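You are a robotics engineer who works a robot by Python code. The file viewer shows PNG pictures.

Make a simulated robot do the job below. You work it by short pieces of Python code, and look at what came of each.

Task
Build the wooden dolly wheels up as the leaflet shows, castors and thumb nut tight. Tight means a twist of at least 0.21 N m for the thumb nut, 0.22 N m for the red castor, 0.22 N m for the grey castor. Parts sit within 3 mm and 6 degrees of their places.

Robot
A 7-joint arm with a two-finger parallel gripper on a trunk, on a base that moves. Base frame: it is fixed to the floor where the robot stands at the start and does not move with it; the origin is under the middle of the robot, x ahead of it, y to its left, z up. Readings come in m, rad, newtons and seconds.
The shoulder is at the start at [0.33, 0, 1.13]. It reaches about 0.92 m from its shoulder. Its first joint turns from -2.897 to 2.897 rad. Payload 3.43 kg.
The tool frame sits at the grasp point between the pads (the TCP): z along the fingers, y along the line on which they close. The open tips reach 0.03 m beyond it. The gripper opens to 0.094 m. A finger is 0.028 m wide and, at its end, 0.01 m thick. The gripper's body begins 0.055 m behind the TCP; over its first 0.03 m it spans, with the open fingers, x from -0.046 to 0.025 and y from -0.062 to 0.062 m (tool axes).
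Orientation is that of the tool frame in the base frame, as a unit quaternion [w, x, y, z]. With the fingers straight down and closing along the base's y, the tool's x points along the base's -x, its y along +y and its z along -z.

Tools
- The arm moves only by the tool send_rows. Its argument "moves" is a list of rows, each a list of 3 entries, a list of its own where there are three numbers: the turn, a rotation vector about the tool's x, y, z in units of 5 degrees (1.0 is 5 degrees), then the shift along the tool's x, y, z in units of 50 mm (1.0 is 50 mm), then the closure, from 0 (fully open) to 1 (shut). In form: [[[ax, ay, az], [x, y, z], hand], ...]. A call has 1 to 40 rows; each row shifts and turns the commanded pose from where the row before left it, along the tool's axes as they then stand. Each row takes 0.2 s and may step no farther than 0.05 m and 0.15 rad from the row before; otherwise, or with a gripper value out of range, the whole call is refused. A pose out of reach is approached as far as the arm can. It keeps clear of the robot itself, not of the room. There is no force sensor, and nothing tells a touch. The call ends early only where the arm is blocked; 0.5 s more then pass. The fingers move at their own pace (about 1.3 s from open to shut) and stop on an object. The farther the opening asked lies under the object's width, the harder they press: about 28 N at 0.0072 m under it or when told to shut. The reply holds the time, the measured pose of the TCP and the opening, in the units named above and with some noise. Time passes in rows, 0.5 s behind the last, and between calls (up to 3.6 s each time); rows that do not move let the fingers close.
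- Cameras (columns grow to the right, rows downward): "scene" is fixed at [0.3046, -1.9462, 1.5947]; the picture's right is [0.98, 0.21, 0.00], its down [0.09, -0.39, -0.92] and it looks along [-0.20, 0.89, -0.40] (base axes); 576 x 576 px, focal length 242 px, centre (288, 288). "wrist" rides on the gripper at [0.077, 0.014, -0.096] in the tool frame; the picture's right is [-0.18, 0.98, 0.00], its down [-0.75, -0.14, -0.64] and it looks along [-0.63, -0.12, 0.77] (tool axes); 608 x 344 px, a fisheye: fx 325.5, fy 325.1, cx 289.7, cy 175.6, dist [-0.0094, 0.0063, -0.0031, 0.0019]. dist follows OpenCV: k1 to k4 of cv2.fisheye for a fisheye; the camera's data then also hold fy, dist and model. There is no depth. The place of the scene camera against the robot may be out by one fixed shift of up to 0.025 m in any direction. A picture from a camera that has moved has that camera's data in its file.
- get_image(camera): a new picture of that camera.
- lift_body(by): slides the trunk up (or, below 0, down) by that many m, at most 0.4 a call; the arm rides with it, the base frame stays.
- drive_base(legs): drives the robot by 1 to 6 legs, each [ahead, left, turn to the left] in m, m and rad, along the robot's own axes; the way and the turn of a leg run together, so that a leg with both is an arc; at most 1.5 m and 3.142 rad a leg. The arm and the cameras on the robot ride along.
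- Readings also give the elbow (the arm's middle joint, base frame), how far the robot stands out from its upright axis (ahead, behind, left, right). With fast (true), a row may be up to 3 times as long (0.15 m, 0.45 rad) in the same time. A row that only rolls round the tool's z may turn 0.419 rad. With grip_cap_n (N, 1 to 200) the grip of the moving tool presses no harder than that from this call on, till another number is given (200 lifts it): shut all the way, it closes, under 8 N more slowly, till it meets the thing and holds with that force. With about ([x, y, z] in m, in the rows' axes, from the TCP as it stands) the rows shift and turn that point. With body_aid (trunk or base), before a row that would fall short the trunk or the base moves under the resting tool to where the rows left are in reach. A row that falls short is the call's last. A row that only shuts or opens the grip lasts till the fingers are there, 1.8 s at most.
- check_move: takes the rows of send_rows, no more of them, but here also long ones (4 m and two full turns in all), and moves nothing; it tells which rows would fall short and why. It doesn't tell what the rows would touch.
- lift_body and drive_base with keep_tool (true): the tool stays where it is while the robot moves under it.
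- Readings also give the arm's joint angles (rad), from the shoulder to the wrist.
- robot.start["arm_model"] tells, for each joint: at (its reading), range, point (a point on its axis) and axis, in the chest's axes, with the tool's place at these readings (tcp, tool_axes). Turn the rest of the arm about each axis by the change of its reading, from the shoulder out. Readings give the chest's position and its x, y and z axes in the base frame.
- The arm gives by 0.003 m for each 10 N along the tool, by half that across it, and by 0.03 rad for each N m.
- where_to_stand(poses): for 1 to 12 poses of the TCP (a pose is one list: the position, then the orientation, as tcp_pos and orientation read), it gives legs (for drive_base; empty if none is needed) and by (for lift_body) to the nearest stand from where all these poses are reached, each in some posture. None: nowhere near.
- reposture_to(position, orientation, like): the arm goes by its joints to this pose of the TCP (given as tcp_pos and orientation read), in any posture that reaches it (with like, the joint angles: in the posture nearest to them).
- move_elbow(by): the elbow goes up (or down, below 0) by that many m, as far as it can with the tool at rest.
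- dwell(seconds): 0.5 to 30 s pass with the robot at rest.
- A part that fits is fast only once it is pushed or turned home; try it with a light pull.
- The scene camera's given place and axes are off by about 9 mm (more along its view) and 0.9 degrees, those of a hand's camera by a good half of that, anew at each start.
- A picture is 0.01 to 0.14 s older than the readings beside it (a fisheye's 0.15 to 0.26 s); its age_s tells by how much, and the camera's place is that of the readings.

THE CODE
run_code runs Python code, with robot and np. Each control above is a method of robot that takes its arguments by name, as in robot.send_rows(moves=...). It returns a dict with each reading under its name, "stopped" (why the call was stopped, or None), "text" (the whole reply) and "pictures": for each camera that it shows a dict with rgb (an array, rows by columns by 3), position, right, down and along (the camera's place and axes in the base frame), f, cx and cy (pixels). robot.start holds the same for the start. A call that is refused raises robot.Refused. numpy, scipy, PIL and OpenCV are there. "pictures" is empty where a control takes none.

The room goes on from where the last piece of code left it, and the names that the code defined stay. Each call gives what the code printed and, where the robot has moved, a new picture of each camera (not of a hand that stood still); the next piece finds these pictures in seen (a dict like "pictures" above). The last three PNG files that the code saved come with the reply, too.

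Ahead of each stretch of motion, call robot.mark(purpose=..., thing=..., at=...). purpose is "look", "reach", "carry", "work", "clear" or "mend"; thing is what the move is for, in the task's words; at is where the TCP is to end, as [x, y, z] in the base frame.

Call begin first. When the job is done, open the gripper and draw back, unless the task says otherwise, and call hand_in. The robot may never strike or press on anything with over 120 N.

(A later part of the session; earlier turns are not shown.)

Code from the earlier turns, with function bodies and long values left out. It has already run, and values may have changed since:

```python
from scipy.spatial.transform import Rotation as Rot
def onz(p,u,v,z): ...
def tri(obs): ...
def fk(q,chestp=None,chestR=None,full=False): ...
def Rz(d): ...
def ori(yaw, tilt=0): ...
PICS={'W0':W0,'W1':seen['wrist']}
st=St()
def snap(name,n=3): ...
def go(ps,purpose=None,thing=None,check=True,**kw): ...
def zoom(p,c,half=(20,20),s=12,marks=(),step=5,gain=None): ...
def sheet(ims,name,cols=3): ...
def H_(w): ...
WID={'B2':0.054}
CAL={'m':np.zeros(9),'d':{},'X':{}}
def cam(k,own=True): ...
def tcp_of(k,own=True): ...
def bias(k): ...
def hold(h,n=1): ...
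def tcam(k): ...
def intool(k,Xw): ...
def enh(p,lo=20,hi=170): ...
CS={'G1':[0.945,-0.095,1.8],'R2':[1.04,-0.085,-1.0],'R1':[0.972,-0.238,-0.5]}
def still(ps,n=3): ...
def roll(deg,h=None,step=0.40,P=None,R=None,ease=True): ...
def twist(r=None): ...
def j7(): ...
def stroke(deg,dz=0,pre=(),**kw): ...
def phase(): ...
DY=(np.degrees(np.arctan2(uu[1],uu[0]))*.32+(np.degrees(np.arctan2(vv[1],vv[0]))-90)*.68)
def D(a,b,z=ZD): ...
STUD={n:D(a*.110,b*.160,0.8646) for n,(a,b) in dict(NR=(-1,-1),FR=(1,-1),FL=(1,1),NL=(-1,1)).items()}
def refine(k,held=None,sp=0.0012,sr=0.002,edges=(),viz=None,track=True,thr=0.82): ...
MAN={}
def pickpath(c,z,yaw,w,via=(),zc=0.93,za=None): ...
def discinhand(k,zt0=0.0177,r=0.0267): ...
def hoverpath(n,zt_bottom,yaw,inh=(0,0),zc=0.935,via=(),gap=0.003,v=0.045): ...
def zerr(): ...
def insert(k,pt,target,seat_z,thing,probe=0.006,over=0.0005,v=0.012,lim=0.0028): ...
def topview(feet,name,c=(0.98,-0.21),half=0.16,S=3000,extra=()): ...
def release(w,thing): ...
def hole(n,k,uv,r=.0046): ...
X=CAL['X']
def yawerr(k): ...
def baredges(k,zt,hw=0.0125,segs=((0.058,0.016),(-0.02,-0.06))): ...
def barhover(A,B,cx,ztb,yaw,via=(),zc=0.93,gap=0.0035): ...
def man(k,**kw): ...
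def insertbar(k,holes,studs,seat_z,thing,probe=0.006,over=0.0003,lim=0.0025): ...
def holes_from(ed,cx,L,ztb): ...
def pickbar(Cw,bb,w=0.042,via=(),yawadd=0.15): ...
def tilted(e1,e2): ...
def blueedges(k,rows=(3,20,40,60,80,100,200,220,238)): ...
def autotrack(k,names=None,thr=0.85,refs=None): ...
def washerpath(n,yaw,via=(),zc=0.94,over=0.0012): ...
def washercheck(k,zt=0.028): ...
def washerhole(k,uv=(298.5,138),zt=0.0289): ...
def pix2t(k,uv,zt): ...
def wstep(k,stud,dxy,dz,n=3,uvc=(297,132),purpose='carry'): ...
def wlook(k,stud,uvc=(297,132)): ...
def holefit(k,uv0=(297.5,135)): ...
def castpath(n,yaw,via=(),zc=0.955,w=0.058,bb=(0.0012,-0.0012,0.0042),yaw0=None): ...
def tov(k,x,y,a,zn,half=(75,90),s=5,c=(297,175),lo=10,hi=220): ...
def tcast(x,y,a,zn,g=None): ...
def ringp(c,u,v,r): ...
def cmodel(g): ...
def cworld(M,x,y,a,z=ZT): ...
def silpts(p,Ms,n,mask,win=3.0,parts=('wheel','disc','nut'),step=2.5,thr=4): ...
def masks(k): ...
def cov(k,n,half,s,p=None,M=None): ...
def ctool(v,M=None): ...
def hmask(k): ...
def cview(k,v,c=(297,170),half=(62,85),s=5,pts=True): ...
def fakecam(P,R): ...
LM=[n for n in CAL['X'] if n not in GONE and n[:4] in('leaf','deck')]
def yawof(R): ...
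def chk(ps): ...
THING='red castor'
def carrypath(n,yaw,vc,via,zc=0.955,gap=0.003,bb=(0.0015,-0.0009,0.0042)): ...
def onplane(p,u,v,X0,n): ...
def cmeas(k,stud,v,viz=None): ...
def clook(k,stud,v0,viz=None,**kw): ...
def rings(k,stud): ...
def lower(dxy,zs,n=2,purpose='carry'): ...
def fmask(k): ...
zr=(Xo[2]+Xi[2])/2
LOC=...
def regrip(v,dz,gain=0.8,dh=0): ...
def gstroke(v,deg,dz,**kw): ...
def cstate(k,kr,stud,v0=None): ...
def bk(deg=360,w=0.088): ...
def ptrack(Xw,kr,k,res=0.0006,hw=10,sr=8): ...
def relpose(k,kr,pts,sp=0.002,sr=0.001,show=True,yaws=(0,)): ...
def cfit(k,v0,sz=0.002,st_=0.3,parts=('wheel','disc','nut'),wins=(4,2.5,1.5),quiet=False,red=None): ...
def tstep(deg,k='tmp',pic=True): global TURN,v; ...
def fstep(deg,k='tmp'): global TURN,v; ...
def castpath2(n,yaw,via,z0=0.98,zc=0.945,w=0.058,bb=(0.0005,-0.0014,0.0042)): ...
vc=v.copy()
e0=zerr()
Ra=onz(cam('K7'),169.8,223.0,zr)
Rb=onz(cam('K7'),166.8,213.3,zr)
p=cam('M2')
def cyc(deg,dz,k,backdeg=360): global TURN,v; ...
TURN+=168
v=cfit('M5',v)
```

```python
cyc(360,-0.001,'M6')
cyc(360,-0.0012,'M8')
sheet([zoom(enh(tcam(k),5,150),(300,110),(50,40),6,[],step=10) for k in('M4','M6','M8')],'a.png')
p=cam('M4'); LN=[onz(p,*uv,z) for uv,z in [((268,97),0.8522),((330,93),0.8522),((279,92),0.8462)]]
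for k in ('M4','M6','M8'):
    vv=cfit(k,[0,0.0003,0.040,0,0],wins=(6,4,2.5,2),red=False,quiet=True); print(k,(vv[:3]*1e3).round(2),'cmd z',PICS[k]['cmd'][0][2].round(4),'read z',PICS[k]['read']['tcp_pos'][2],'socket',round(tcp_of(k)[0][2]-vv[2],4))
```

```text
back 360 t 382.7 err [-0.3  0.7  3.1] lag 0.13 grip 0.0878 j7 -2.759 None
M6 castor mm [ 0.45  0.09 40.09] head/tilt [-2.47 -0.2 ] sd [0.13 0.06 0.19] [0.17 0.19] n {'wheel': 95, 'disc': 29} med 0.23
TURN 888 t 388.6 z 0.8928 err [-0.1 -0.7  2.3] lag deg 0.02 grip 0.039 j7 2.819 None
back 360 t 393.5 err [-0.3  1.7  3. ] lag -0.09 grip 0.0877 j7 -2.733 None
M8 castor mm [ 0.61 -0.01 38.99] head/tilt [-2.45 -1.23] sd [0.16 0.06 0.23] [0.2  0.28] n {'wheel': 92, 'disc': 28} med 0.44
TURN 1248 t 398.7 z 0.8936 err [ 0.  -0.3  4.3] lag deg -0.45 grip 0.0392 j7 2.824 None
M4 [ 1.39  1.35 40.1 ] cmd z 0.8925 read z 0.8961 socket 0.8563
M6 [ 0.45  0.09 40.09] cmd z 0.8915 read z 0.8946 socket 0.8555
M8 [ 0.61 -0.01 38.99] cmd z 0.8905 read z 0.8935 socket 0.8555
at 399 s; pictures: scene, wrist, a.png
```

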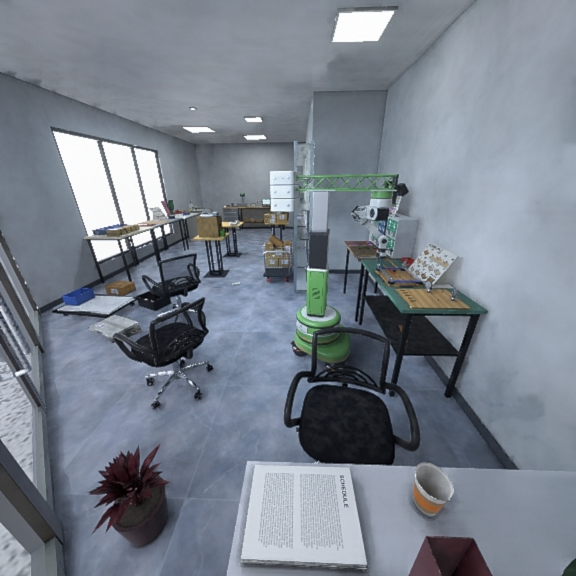

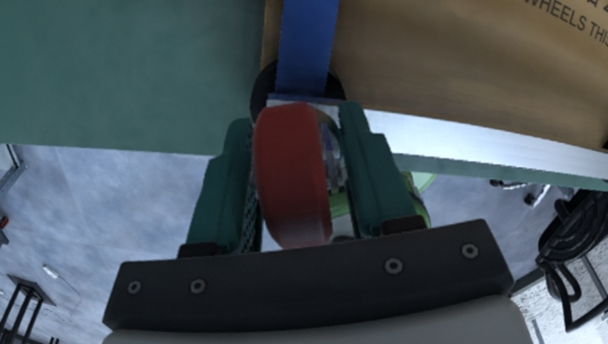

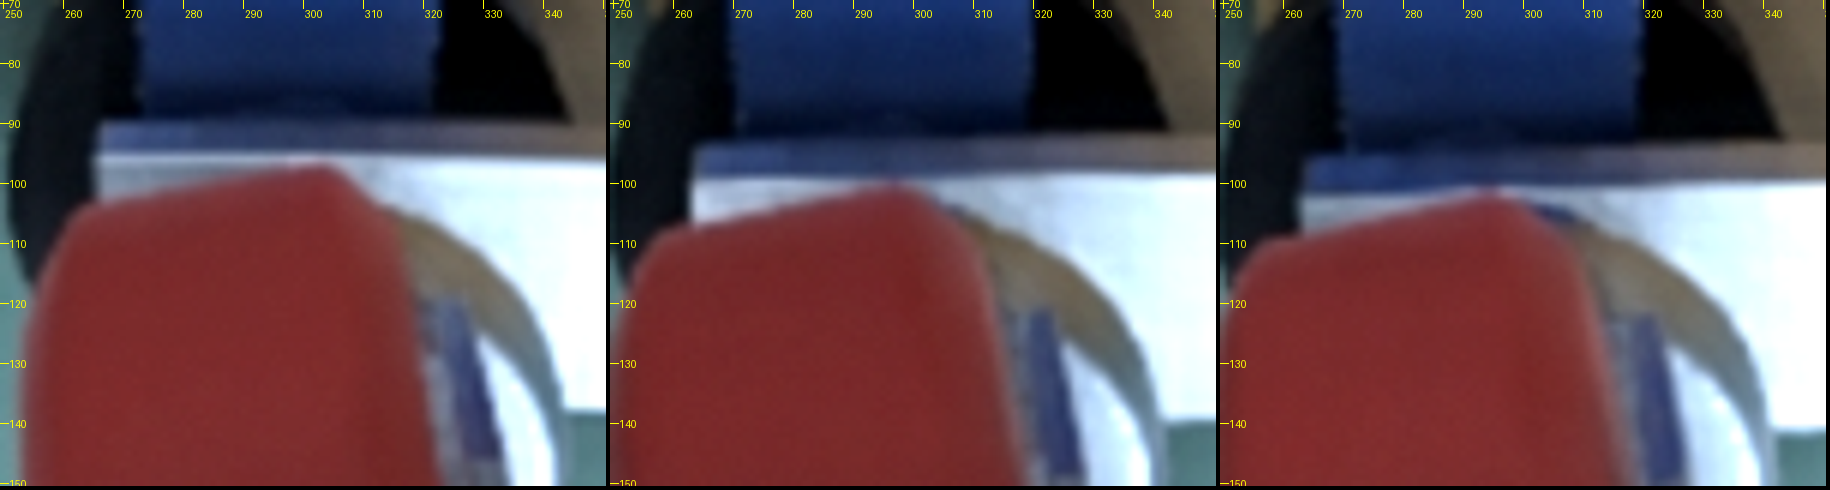

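```python
cyc(120,-0.0007,'M9')
snap('tmp',1); WID['tmp']=st.last['grip_width']; v=cfit('tmp',[0,0.0004,v[2],0,0]); h0=v[3]
if twist()<0.3:
    for i in range(9):
        lag,hd_=tstep(23.9)
        if lag>0.3 or hd_<h0-1.5: print('seated?'); break
r=go(hold(1.0,2),check=False,show=False); print('lag at rest',twist())
snap('M10'); WID['M10']=st.last['grip_width']; v=cfit('M10',v)
```

```text
back 360 t 403.8 err [0.4 0.  4.4] lag -0.21 grip 0.0883 j7 -2.714 None
M9 castor mm [-0.15  1.37 40.74] head/tilt [-1.32 -0.37] sd [0.15 0.04 0.18] [0.15 0.24] n {'wheel': 96, 'disc': 25} med 0.24
TURN 1368 t 407.6 z 0.8922 err [-0.9  0.2  3.6] lag deg -0.35 grip 0.039 j7 -1.03 None
tmp castor mm [ 0.09  0.28 38.95] head/tilt [0.19 0.1 ] sd [0.43 0.09 0.83] [0.28 0.17] n {'wheel': 54, 'disc': 12} med 0.2
TURN 1391.9 dt 0.6 lag -0.33 head 0.37 xyz [-0.3  0.2 40.1] zerr 3.5 grip 0.039 j7 -0.674 None
TURN 1415.8000000000002 dt 0.8 lag -0.23 head 0.18 xyz [-0.3  0.2 39.9] zerr 3.9 grip 0.039 j7 -0.304 None
TURN 1439.7000000000003 dt 0.5 lag -0.1 head -0.15 xyz [-0.4  0.3 40.4] zerr 3.8 grip 0.039 j7 0.066 None
TURN 1463.6000000000004 dt 0.6 lag 0.49 head 0.13 xyz [-0.6  0.2 40.5] zerr 3.2 grip 0.039 j7 0.433 None
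seated?
lag at rest -0.08112761746448378
M10 castor mm [-0.57  0.16 40.29] head/tilt [0.04 0.08] sd [0.3  0.06 0.56] [0.22 0.18] n {'wheel': 42, 'disc': 12} med 0.28
at 411 s; pictures: scene, wrist
```

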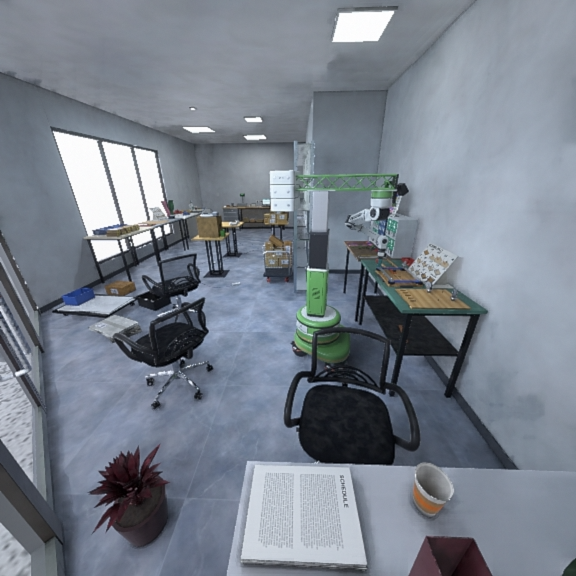

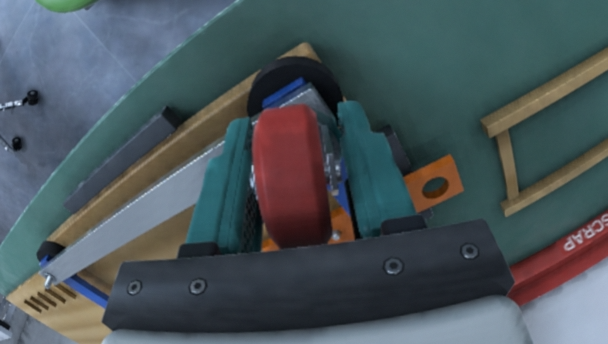

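```python
fstep(22)
```

```text
TURN 1486 lag 0.11 head -4.03 xyz [ 0.8 -0.1 39.9] zerr 4.1 grip 0.039 j7 0.782 None
at 412 s; pictures: scene, wrist
```

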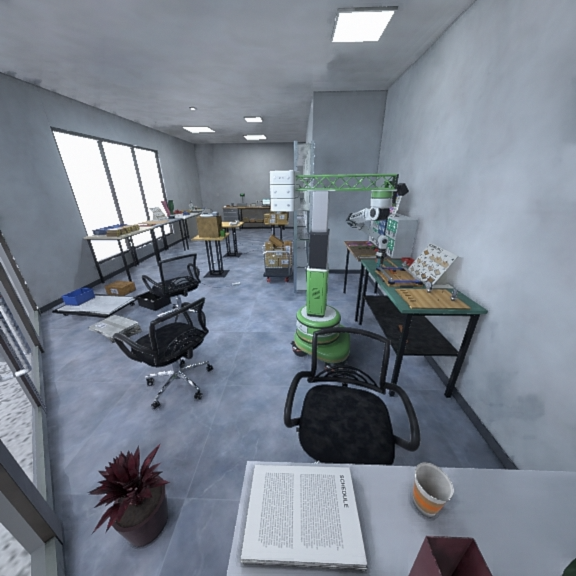

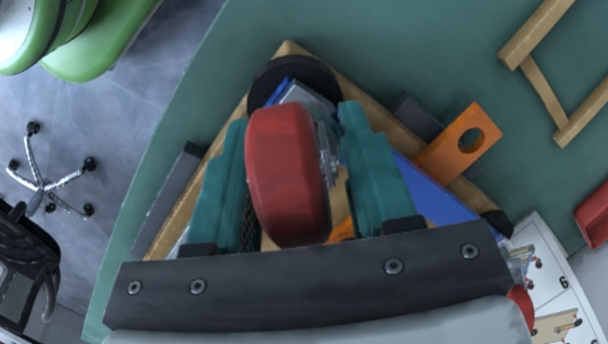

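```python
def fkyaw(r):
    cR_=np.array([r['chest x axis'],r['chest y axis'],r['chest z axis']]).T if 'chest x axis' in r else np.eye(3)
    P,R=fk(np.array(r['joint angles']),np.array(r['chest position']),cR_); return -np.degrees(Rot.from_matrix(st.R.T@R).as_rotvec()[2])
print([k for k in st.last if k not in('text','pictures')])
ra=st.last; snap('M11'); WID['M11']=ra['grip_width']
rb=go(hold(H_(0.058),2),'clear',THING,check=False,show=False)
snap('M12'); WID['M12']=rb['grip_width']
print('loaded',twist(ra),fkyaw(ra),ra['joint angles'],'\nfree',twist(rb),fkyaw(rb),rb['joint angles'],rb['grip_width'])
CAL['d']['M11']=np.zeros(6); p=cam('M11')
pp=[onz(p,*uv,z) for uv,z in [((508,58),zr),((560,145),zr),((523,62),zr),((475,103),0.828),((498,137),0.828),((470,142),0.828),((190,150),0.826),((288,42),0.806),((290,80),0.8522),((403,95),0.826),((565,283),0.85)]]
relpose('M12','M11',pp,sr=0.01); print('camera yaw change',yawof(tcp_of('M12')[1])-yawof(tcp_of('M11')[1]))
v=cfit('M12',v,red=False); v1=cfit('M11',v,red=False)
```

```text
['stopped', 'clock', 'tcp_pos', 'orientation', 'grip_width', 'joint angles', 'elbow', "joints allow a turn about the tool's z of", 'trunk travel left (down, up)', 'robot x, y, heading', 'stands out', 'chest position', 'chest axes']
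loaded 0.10724219317781246 0.18628663480833732 [-2.155, 1.368, 2.178, 1.806, -1.187, -1.056, 0.782] 
free -0.36447320042923853 -0.49049197633131664 [-2.161, 1.368, 2.178, 1.812, -1.185, -1.047, 0.794] 0.0578
M12 n 8 of 11 med 0.1 sd [0.31 0.33 0.56] rot [ 0.5   0.28 -0.98] tcp [0.6291 0.2982 0.8911] bias [ 2.13 -0.76  2.49]
camera yaw change -1.570810885496634
M12 castor mm [ 1.05  0.28 39.68] head/tilt [-5.22  0.13] sd [0.11 0.04 0.16] [0.15 0.12] n {'wheel': 99, 'disc': 35, 'nut': 2} med 0.26
M11 castor mm [ 1.02 -0.03 39.59] head/tilt [-4.12  0.2 ] sd [0.13 0.05 0.19] [0.19 0.13] n {'wheel': 68, 'disc': 16, 'nut': 4} med 0.29
at 413 s; pictures: scene, wrist
```

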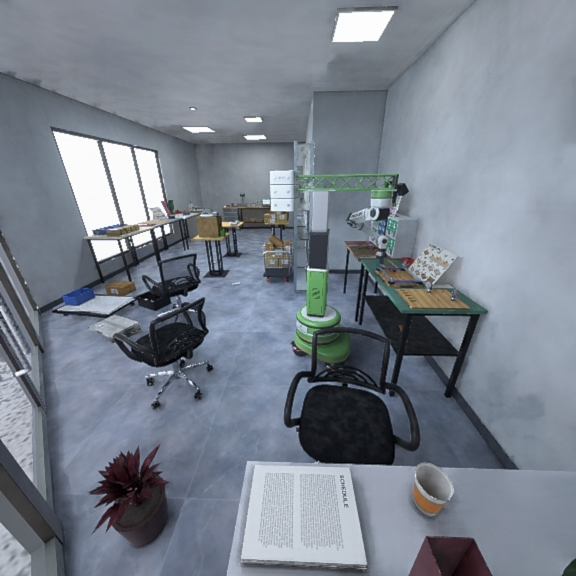

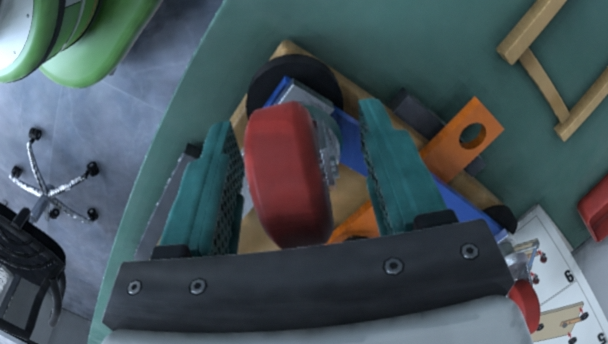

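```python
THING='grey castor'
yaw=np.degrees(CS['G1'][2])-180
ps=castpath2('G1',yaw,[],z0=0.98,zc=0.945,bb=(0.0008,-0.0014,0.0042))
for p in ps[:7]: print(p[0].round(3),round(yawof(p[1])))
r=go(ps,'reach','grey castor')
snap('P0'); WID['P0']=st.last['grip_width']
v=cfit('P0',[0,0,0.04,0,0],wins=(6,4,3,2))
sheet([cview('P0',v,s=5)],'a.png')
```

```text
[0.627 0.299 0.906] -35
[0.627 0.299 0.94 ] -35
[0.635 0.288 0.977] -35
[0.661 0.254 0.976] -37
[0.688 0.221 0.973] -39
[0.714 0.187 0.97 ] -42
[0.74  0.153 0.967] -44
t 417.0 tcp [0.9385, -0.1083, 0.8498] err mm [-2.2 -1.4  4.9] deg [-0.06 -0.1  -0.34] grip 0.0578 q [-0.796, 0.972, 1.812, 1.508, -0.97, -1.333, 0.192] elbow [0.7577, 0.1516, 1.1538] chest [0.5203, -0.0389, 1.3685]
P0 castor mm [ 0.45  2.29 39.85] head/tilt [-0.49  0.03] sd [0.11 0.05 0.15] [0.17 0.13] n {'wheel': 93, 'disc': 30} med 0.18
at 417 s; pictures: scene, wrist, a.png
```

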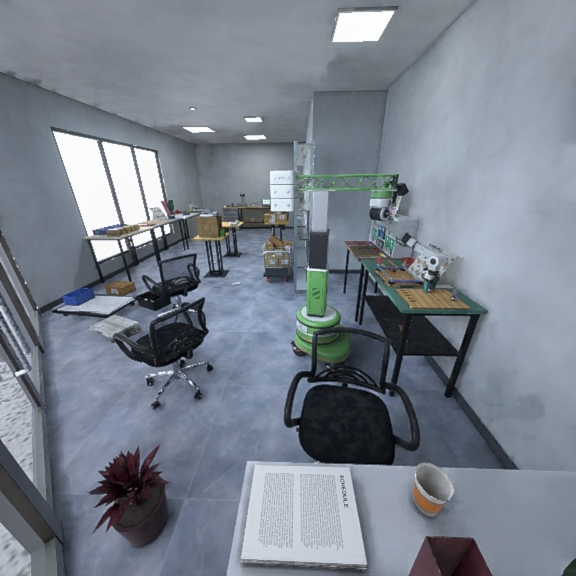

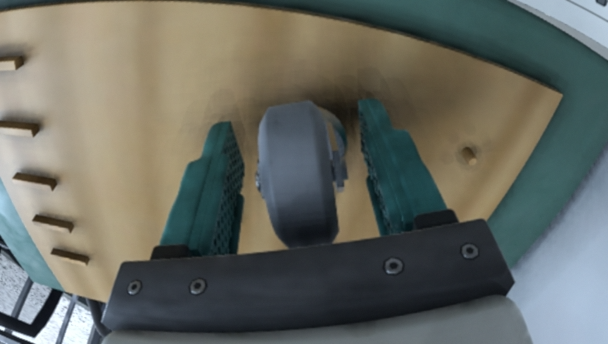

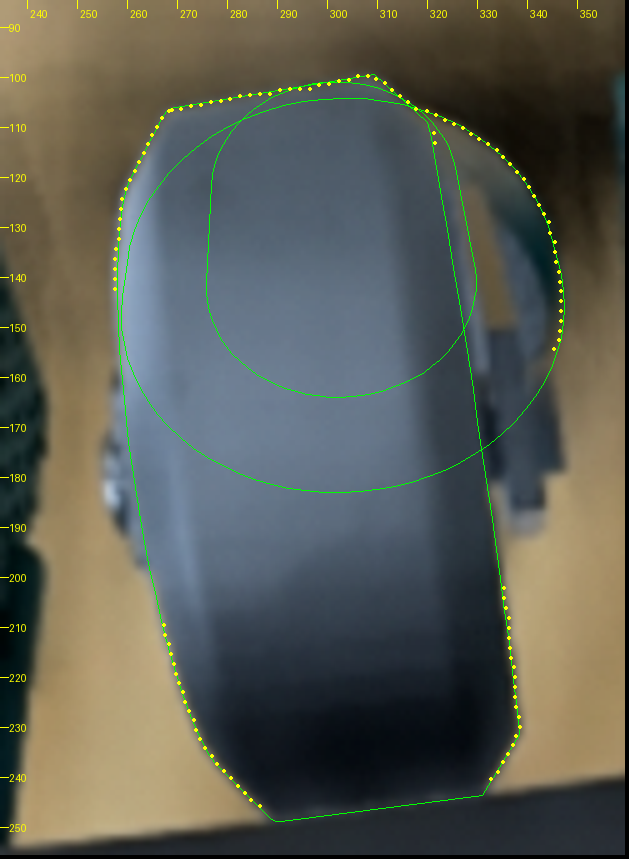

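```python
P=st.P+st.R@np.array([0.7*(v[0]+0.0002),0.8*(v[1]-0.00035),0]); R=st.R@Rz(v[3])
r=go([(P,R,H_(0.052))]+[(P,R,1.0)]*3,'reach',THING,check=False)
snap('P1'); WID['P1']=st.last['grip_width']
v=cfit('P1',[0,0.0003,v[2],0,0],wins=(3,2.5,2)); vc=v.copy()
for lim in (-210,-220,-230,-240):
    T=STUD['NR']+[0,0,0.033]
    pz=[(st.P+[0,0,0.11],st.R,1),(T+[0,0,0.05],ori(11),1),(T,ori(11),1)]+[(T,ori(11+(lim-11)*i/8),1) for i in range(1,9)]+[(T,ori(lim+30*i),1) for i in range(1,13)]
    print(lim,chk(pz)[:130])
```

```text
t 418.3 tcp [0.9401, -0.1075, 0.8499] err mm [-1.7 -1.8  5. ] deg [-0.36  0.07 -0.23] grip 0.0391 q [-0.799, 0.97, 1.806, 1.503, -0.972, -1.335, 0.188] elbow [0.7567, 0.1524, 1.1516] chest [0.5203, -0.0389, 1.3685]
P1 castor mm [-0.28  0.31 40.44] head/tilt [0.22 0.05] sd [0.13 0.07 0.19] [0.22 0.14] n {'wheel': 68, 'disc': 13} med 0.18
-210 every row is in reach
-220 every row is in reach
-230 every row is in reach
-240 every row is in reach
at 418 s; pictures: scene, wrist
```

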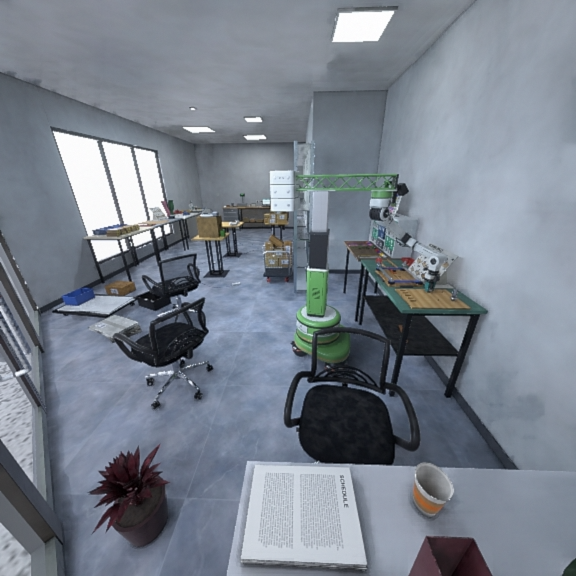

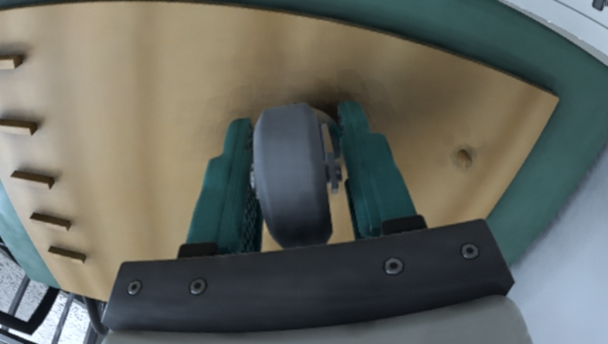

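```python
ps=carrypath('NR',DY,vc,[],zc=0.935,bb=(0.0014,-0.0009,0.0039))
r=go(ps,'carry',THING)
snap('P2'); WID['P2']=st.last['grip_width']; v=cfit('P2',vc,sz=0.0003,wins=(2.5,2,1.5))
s,nb=cmeas('P2','NR',v)
tp=tcam('P2')
sheet([zoom(enh(tp,10,200),(297,90),(60,50),7,[]),zoom(enh(tp,10,200),(297,90),(60,50),7,rings('P2','NR')[:1])],'a.png')
```

```text
t 422.0 tcp [0.6845, -0.0162, 0.9093] err mm [-2.3 -1.5  5.2] deg [ 0.02 -0.23 -0.38] grip 0.0391 q [-1.731, 0.997, 2.302, 2.361, -0.672, -1.56, -1.044] elbow [0.4975, 0.261, 1.1433] chest [0.5202, -0.0388, 1.3685]
P2 castor mm [-0.36  0.29 40.42] head/tilt [ 0.3  -0.05] sd [0.12 0.06 0.12] [0.22 0.16] n {'wheel': 65, 'disc': 13} med 0.16
P2 pts 16 med 0.04 edge pts 0 med - d [ 0.85 -0.36  0.11] [ 0.04 -0.01 -0.02] sd [0.51 0.5  0.77] bias [-0.01 -1.18  4.76]
stud in tool [-1.49  0.42 44.31] stud - socket mouth [-1.11  0.13  3.89] socket z 0.8685
at 422 s; pictures: scene, wrist, a.png
```

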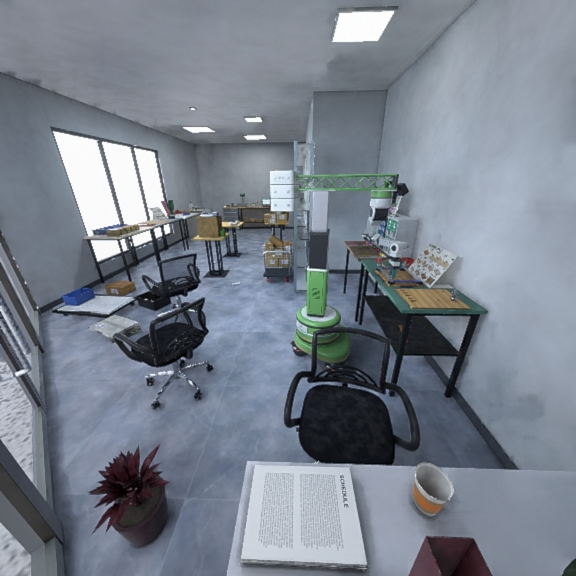

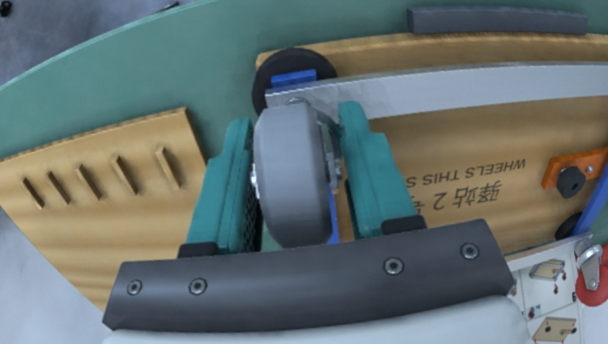

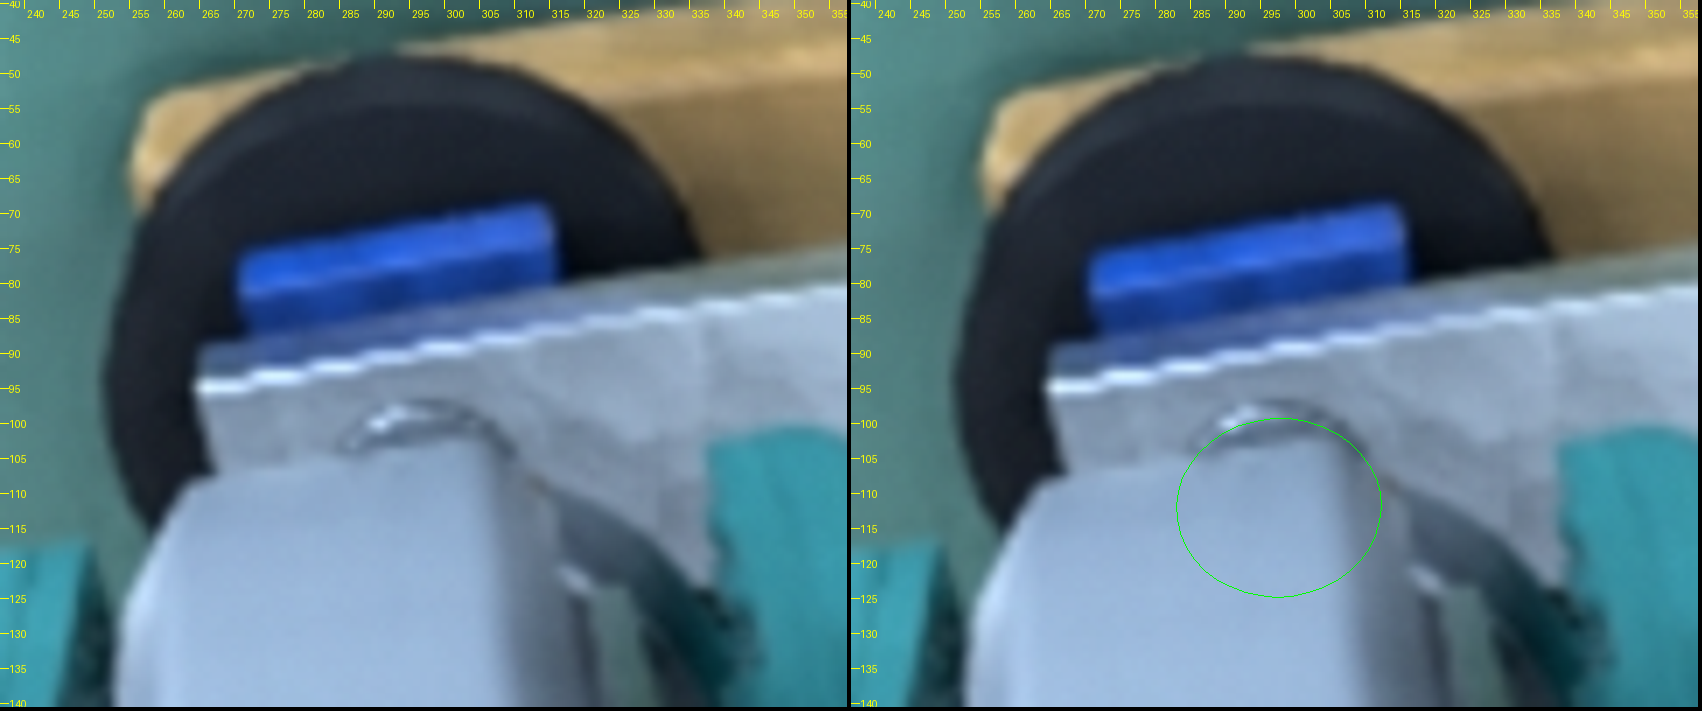

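```python
e0=bias('P2')[2]
lower((-0.0009,0),[0.001,0.0028,0.005,0.0075],n=0)
print('load',(zerr()-e0)*1e3)
if zerr()-e0<0.002: lower((0,0),[0.0018,0.003,0.0038],n=3)
snap('P3'); WID['P3']=st.last['grip_width']; v=cfit('P3',v,sz=0.0003,wins=(2.5,2,1.5)); s,nb=cmeas('P3','NR',v)
```

```text
t 423.1 tcp [0.6865, -0.0146, 0.9007] err mm [-1.2 -0.1  4.1] deg [ 0.02 -0.23 -0.38] grip 0.0391 q [-1.731, 0.991, 2.313, 2.34, -0.663, -1.543, -1.037] elbow [0.4967, 0.2629, 1.1444] chest [0.5203, -0.0388, 1.3685]
load -0.7009849320366301
t 424.4 tcp [0.6879, -0.0144, 0.899] err mm [0.2 0.1 6.2] deg [ 0.02 -0.23 -0.38] grip 0.0391 q [-1.73, 0.99, 2.316, 2.334, -0.66, -1.536, -1.035] elbow [0.4999, 0.2597, 1.1441] chest [0.5202, -0.0388, 1.3685]
P3 castor mm [-0.61  0.28 40.44] head/tilt [ 0.27 -0.31] sd [0.17 0.07 0.12] [0.22 0.24] n {'wheel': 68, 'disc': 13} med 0.23
P3 pts 15 med 0.04 edge pts 0 med - d [ 0.86 -1.96 -0.35] [0.   0.   0.01] sd [0.5  0.51 0.74] bias [ 0.64 -0.86  5.34]
stud in tool [ 0.03  0.15 33.58] stud - socket mouth [ 0.75 -0.12 -6.86] socket z 0.8577
at 424 s; pictures: scene, wrist
```

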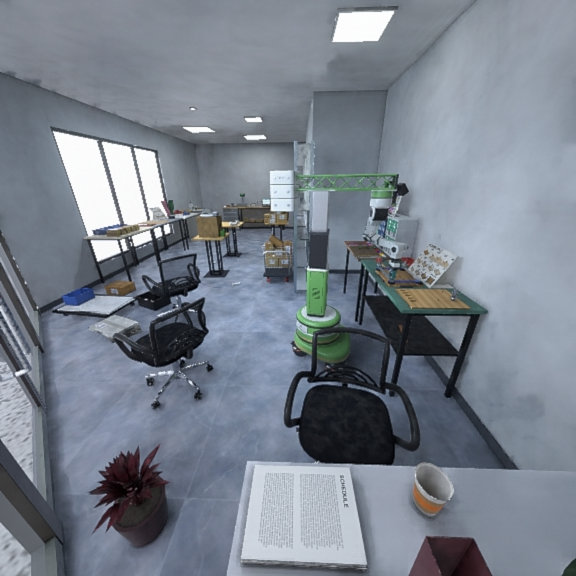

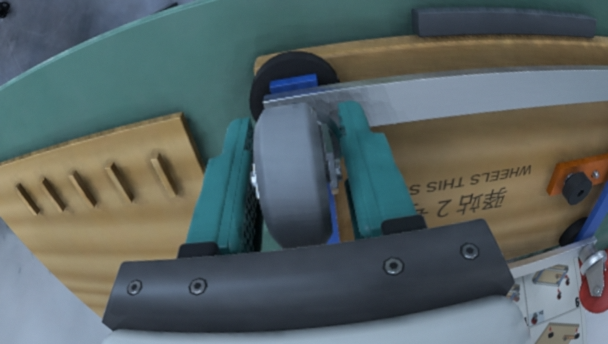

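```python
TURN=0
r=stroke(236,dz=-0.0006); TURN+=236
cyc(360,-0.001,'P4')
v4=cfit('P4',[0,0.0003,0.040,0,0],wins=(6,4,2.5,2)); sheet([cview('P4',v4,s=5)],'a.png')
```

```text
stroke 236 t 427.6 z 0.8975 err [-0.3  0.2  5.3] lag deg -0.44 grip 0.0391 j7 2.166 None
back 360 t 432.4 err [-1.9  1.2  3.3] lag -0.08 grip 0.0881 j7 -2.649 None
P4 castor mm [ 2.39 -0.21 40.11] head/tilt [-2.81 -0.06] sd [0.11 0.04 0.11] [0.14 0.14] n {'wheel': 127, 'disc': 27} med 0.23
TURN 596 t 437.7 z 0.8951 err [-2.4  0.8  3.9] lag deg -0.23 grip 0.0394 j7 2.159 None
P4 castor mm [ 2.39 -0.21 40.11] head/tilt [-2.81 -0.06] sd [0.11 0.04 0.11] [0.14 0.14] n {'wheel': 127, 'disc': 27} med 0.23
at 438 s; pictures: scene, wrist, a.png
```

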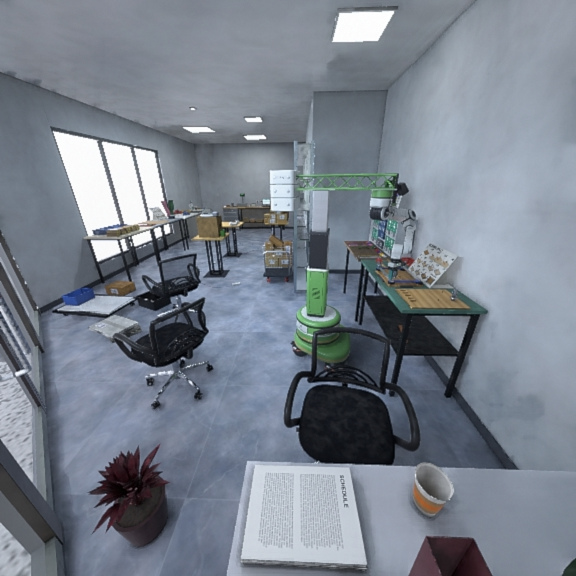

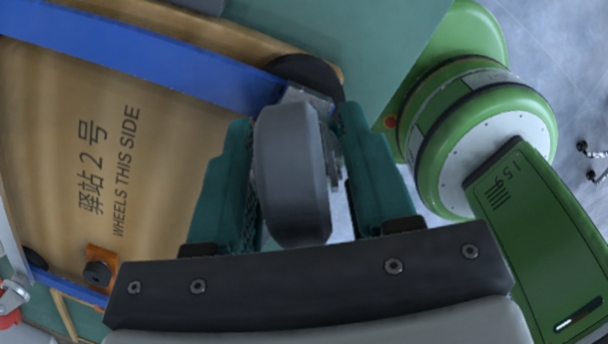

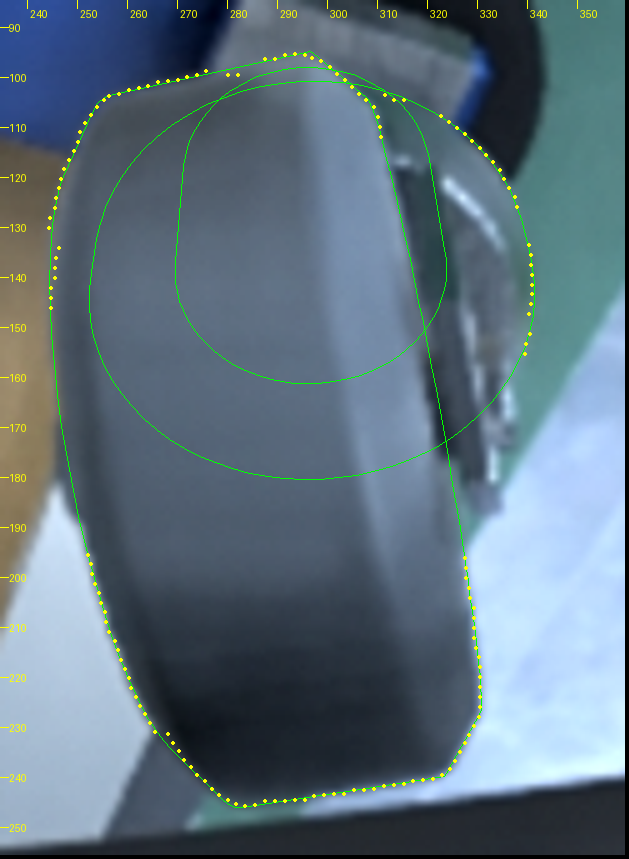

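```python
cyc(360,-0.0012,'P6')
deckpts=[X[n] for n in LM if n.startswith('deck')]
def height(k,kr,pts,yaws=(-4.5,-3,-1.5,0,1.5,3)):
    relpose(k,kr,pts,yaws=yaws); vv=cfit(k,[0,0.0003,0.040,0,0],wins=(6,4,2.5,2),quiet=True); print('   socket z',round(tcp_of(k)[0][2]-vv[2],4),(vv[:3]*1e3).round(1))
height('P4','P3',deckpts); height('P6','P3',deckpts)
snap('P7'); WID['P7']=st.last['grip_width']
```

```text
back 360 t 442.9 err [-2.4  0.7  3.6] lag -0.08 grip 0.0881 j7 -2.66 None
P6 castor mm [ 0.48 -0.02 40.43] head/tilt [ 0.22 -0.01] sd [0.13 0.04 0.17] [0.15 0.13] n {'wheel': 94, 'disc': 24} med 0.3
TURN 956 t 448.3 z 0.8947 err [-1.6  0.   4.7] lag deg -0.59 grip 0.0393 j7 2.159 None
P4 n 7 of 14 med 0.03 sd [0.45 0.83 0.72] rot [-0.   0.  -3.2] tcp [ 0.6863 -0.014   0.8969] bias [-1.36  0.43  4.62]
   socket z 0.8568 [ 2.4 -0.2 40.1]
P6 n 9 of 14 med 0.04 sd [0.42 0.71 0.63] rot [-0.    0.   -0.03] tcp [ 0.6876 -0.0153  0.8957] bias [-1.15 -0.07  4.46]
   socket z 0.8553 [ 0.5 -0.  40.4]
at 448 s; pictures: scene, wrist
```

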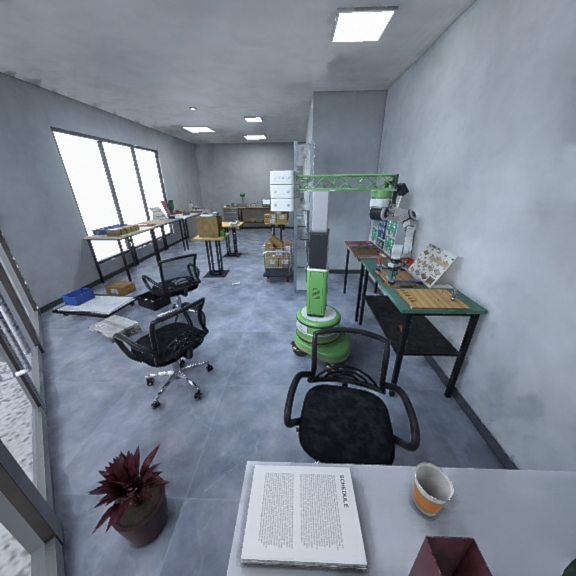

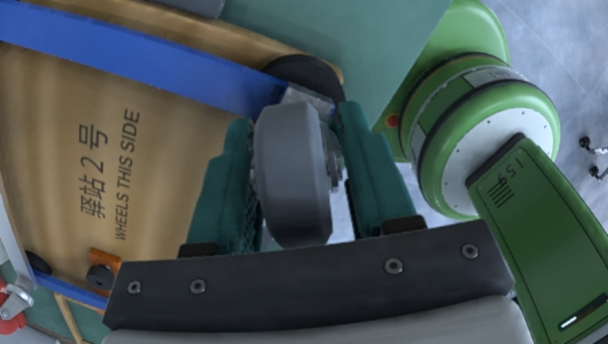

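```python
cyc(360,-0.0012,'P8')
bk(180); snap('P9'); WID['P9']=st.last['grip_width']
v=cfit('P9',[0,0.0003,0.040,180,0],wins=(6,4,2.5,2)); sheet([zoom(enh(tcam('P9'),10,200),(297,170),(62,85),5,[],step=10),cview('P9',v,s=5)],'a.png')
```

```text
back 360 t 453.2 err [-1.7  0.6  4.1] lag -0.08 grip 0.088 j7 -2.662 None
P8 castor mm [ 0.42  0.57 39.55] head/tilt [ 1.07 -0.04] sd [0.13 0.06 0.16] [0.18 0.14] n {'wheel': 88, 'disc': 20} med 0.29
TURN 1316 t 458.7 z 0.8929 err [-1.1 -0.2  4.1] lag deg -0.23 grip 0.0393 j7 2.164 None
back 180 t 462.0 err [-0.8  0.   4.1] lag 0.18 grip 0.0878 j7 0.168 None
P9 castor mm [ 0.18  0.73 43.46] head/tilt [192.28   0.03] sd [0.3  0.08 0.6 ] [1.96 0.15] n {'wheel': 4, 'disc': 72, 'nut': 8} med 0.45
at 462 s; pictures: scene, wrist, a.png
```

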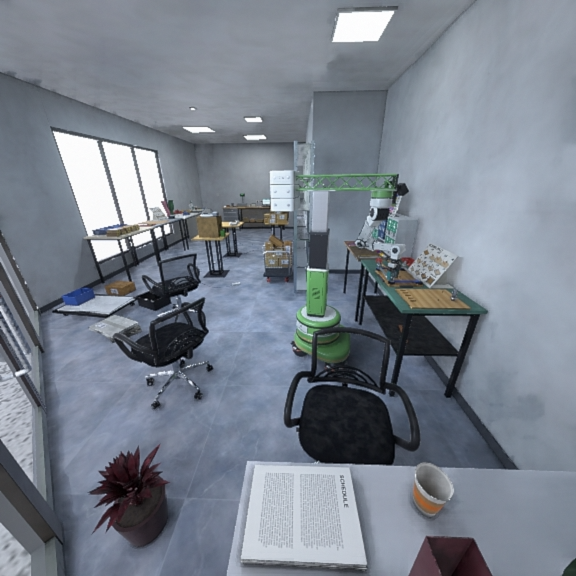

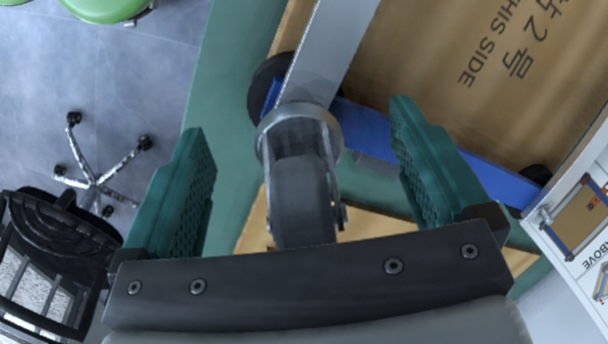

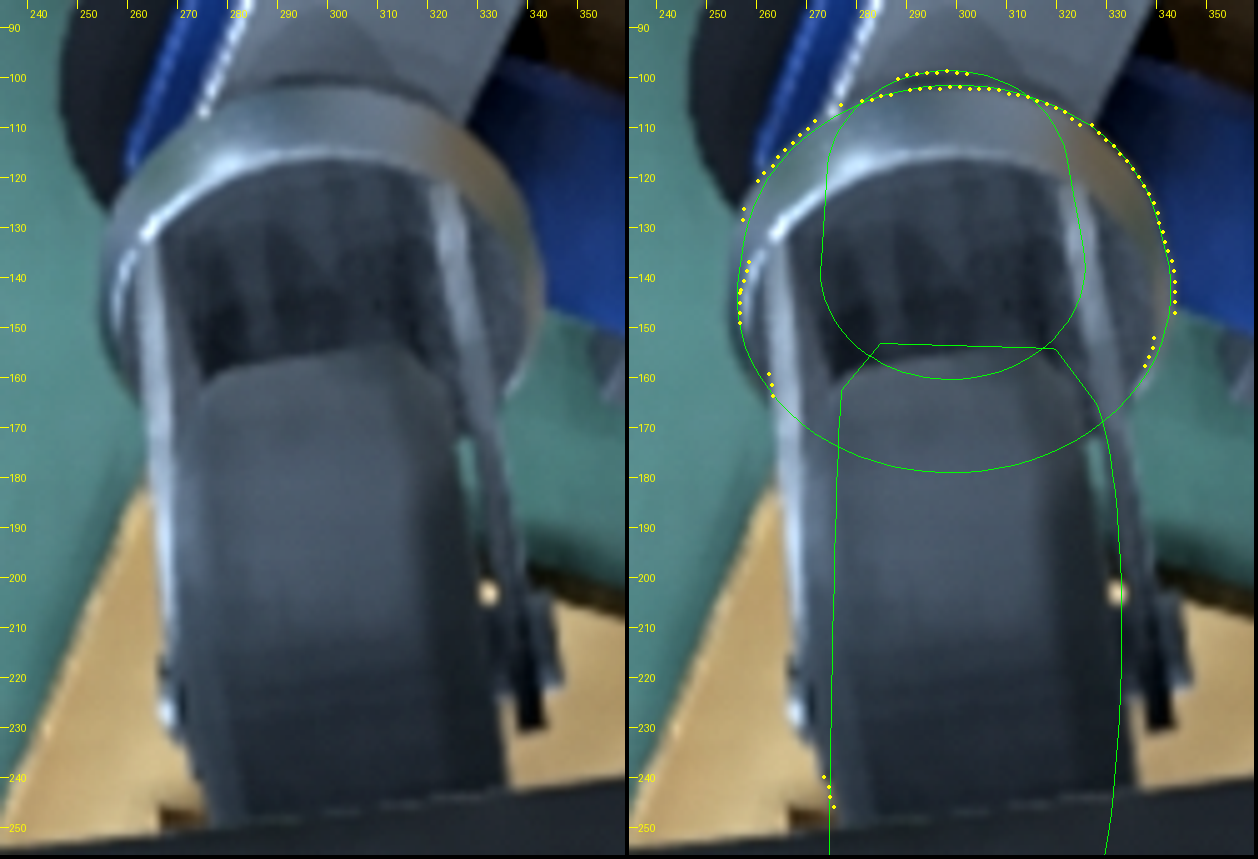

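```python
v=cfit('P9',[0.001,0.0003,0.0398,180,0],sz=0.0001,parts=('disc',),wins=(3,2.5,1.5))
pre=regrip(v,-0.0006,gain=0.6); P,R,_=pre[-1]
r=go(pre+roll(100,h=1.0,P=P,R=R),'work',THING,show=False); TURN+=100
print(TURN,'lag',twist(),'grip',r['grip_width'],'j7',j7()); snap('P10'); WID['P10']=r['grip_width']
def step1(deg):
    global TURN
    n=int(np.ceil(abs(deg)/23.9)); r=go([(st.P.copy(),st.R@Rz(deg*(i+1)/n),1.0) for i in range(n)],'work',THING,check=False,show=False); TURN+=deg
    print('TURN',round(TURN),'t',r['clock'],'lag',round(twist(),2),'zerr',round(zerr()*1e3,1),'grip',r['grip_width'],'j7',j7(),r['stopped']); return twist()
if twist()<0.3:
    for i in range(2):
        if step1(23.5)>0.7: break
snap('P11'); WID['P11']=st.last['grip_width']
sheet([zoom(enh(tcam(k),10,200),(297,175),(62,80),5,[],step=10) for k in('P10','P11')],'a.png')
```

```text
P9 castor mm [ 2.01  0.52 39.78] head/tilt [179.49   0.03] sd [0.07 0.05 0.05] [3.98 0.15] n {'disc': 79} med 0.24
1416 lag 0.22407215461775304 grip 0.0393 j7 1.312
TURN 1440 t 465.5 lag -0.07 zerr 5.0 grip 0.0393 j7 1.571 None
TURN 1463 t 466.0 lag 0.47 zerr 4.9 grip 0.0393 j7 1.82 None
at 466 s; pictures: scene, wrist, a.png
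```

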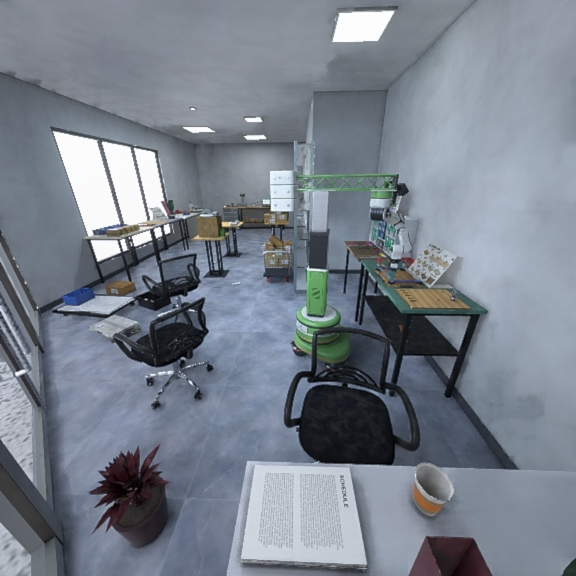

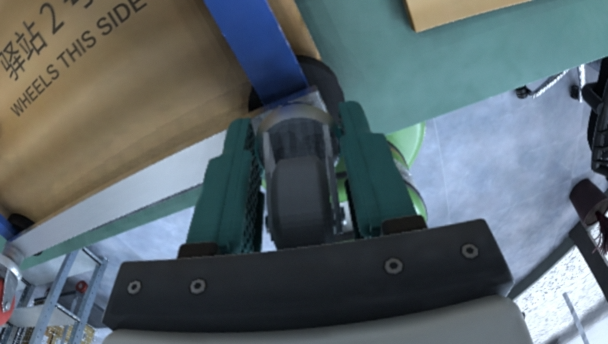

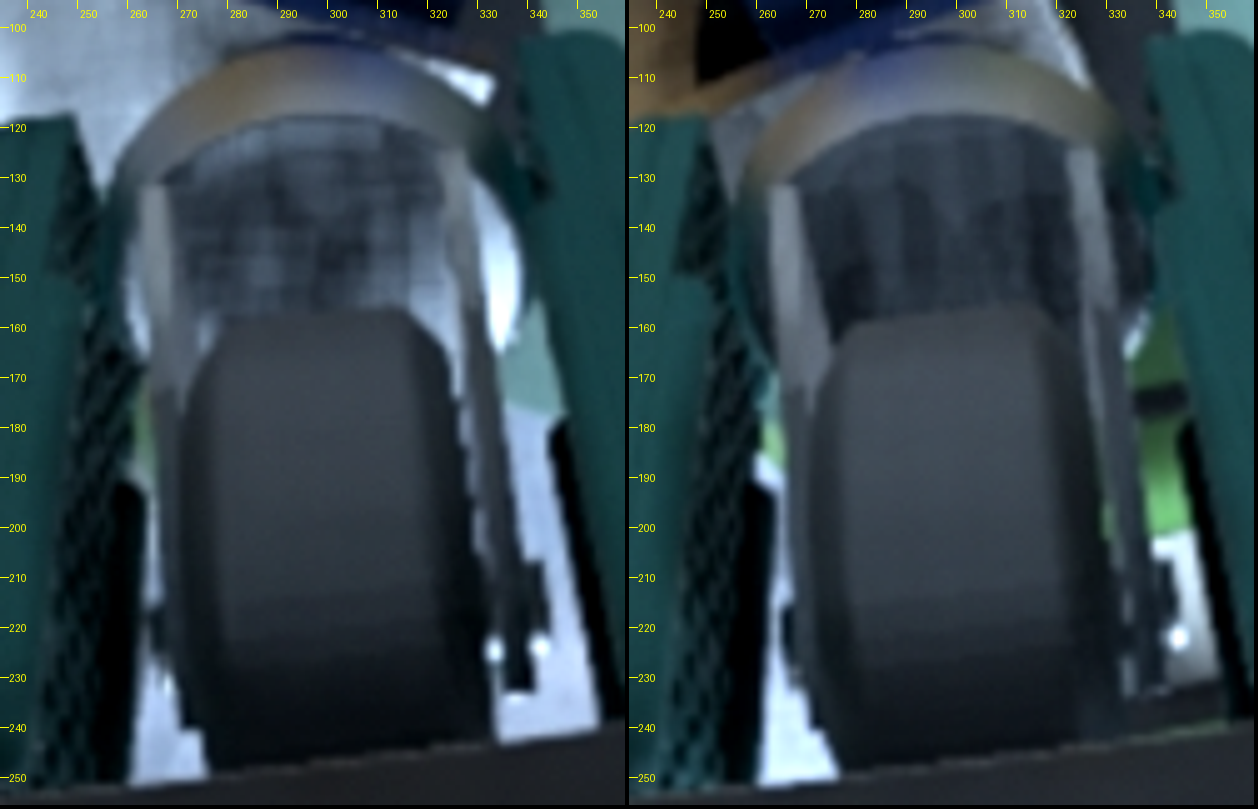

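```python
def final(deg,k):
    global TURN
    n=2; r=go(still([(st.P.copy(),st.R@Rz(deg*(i+1)/n),1.0) for i in range(n)],1),'work',THING,check=False,show=False); TURN+=deg
    snap(k); WID[k]=r['grip_width']; print('TURN',round(TURN),'lag',round(twist(),2),'joints',round(fkyaw(r),2),'grip',r['grip_width'],'j7',j7(),r['stopped']); return r
ra=final(24,'P12')
sheet([zoom(enh(tcam(k),10,200),(297,175),(62,80),5,[],step=10) for k in('P10','P12')],'a.png')
```

```text
TURN 1487 lag 0.89 joints 0.76 grip 0.0391 j7 2.065 None
at 467 s; pictures: scene, wrist, a.png
```

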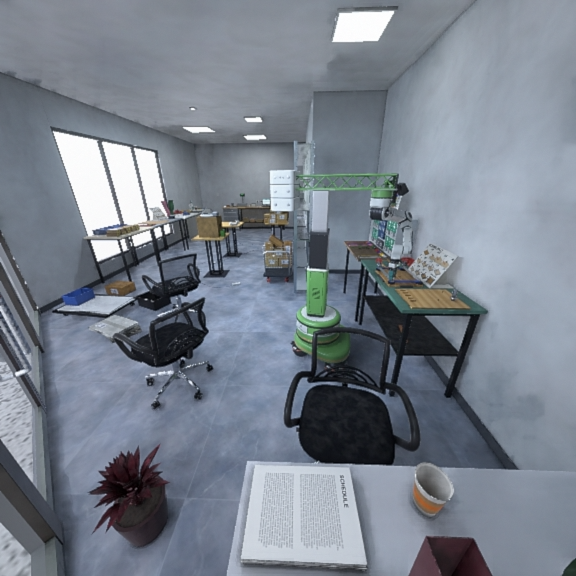

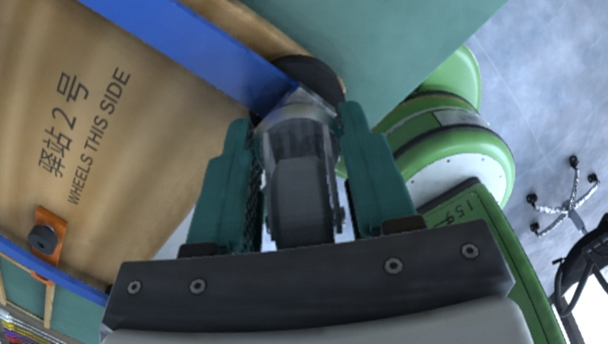

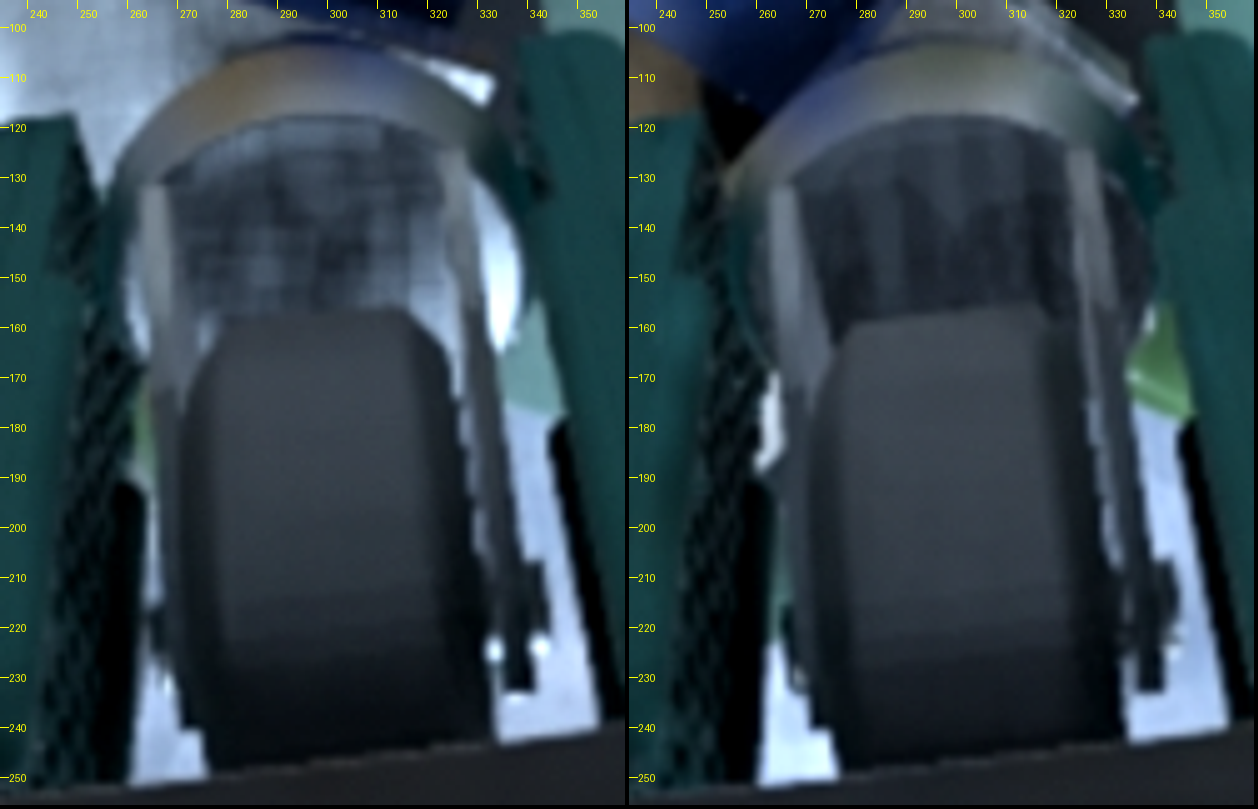

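```python
ra=go(hold(1.0,1),check=False,show=False); print('lag',twist(),fkyaw(ra),j7())
snap('P13'); WID['P13']=ra['grip_width']
sheet([zoom(enh(tcam(k),10,200),(297,175),(62,80),5,[],step=10) for k in('P10','P13')],'a.png')
```

```text
lag 0.5640383988467931 0.3826934449634539 2.07
at 467 s; pictures: scene, wrist, a.png
```

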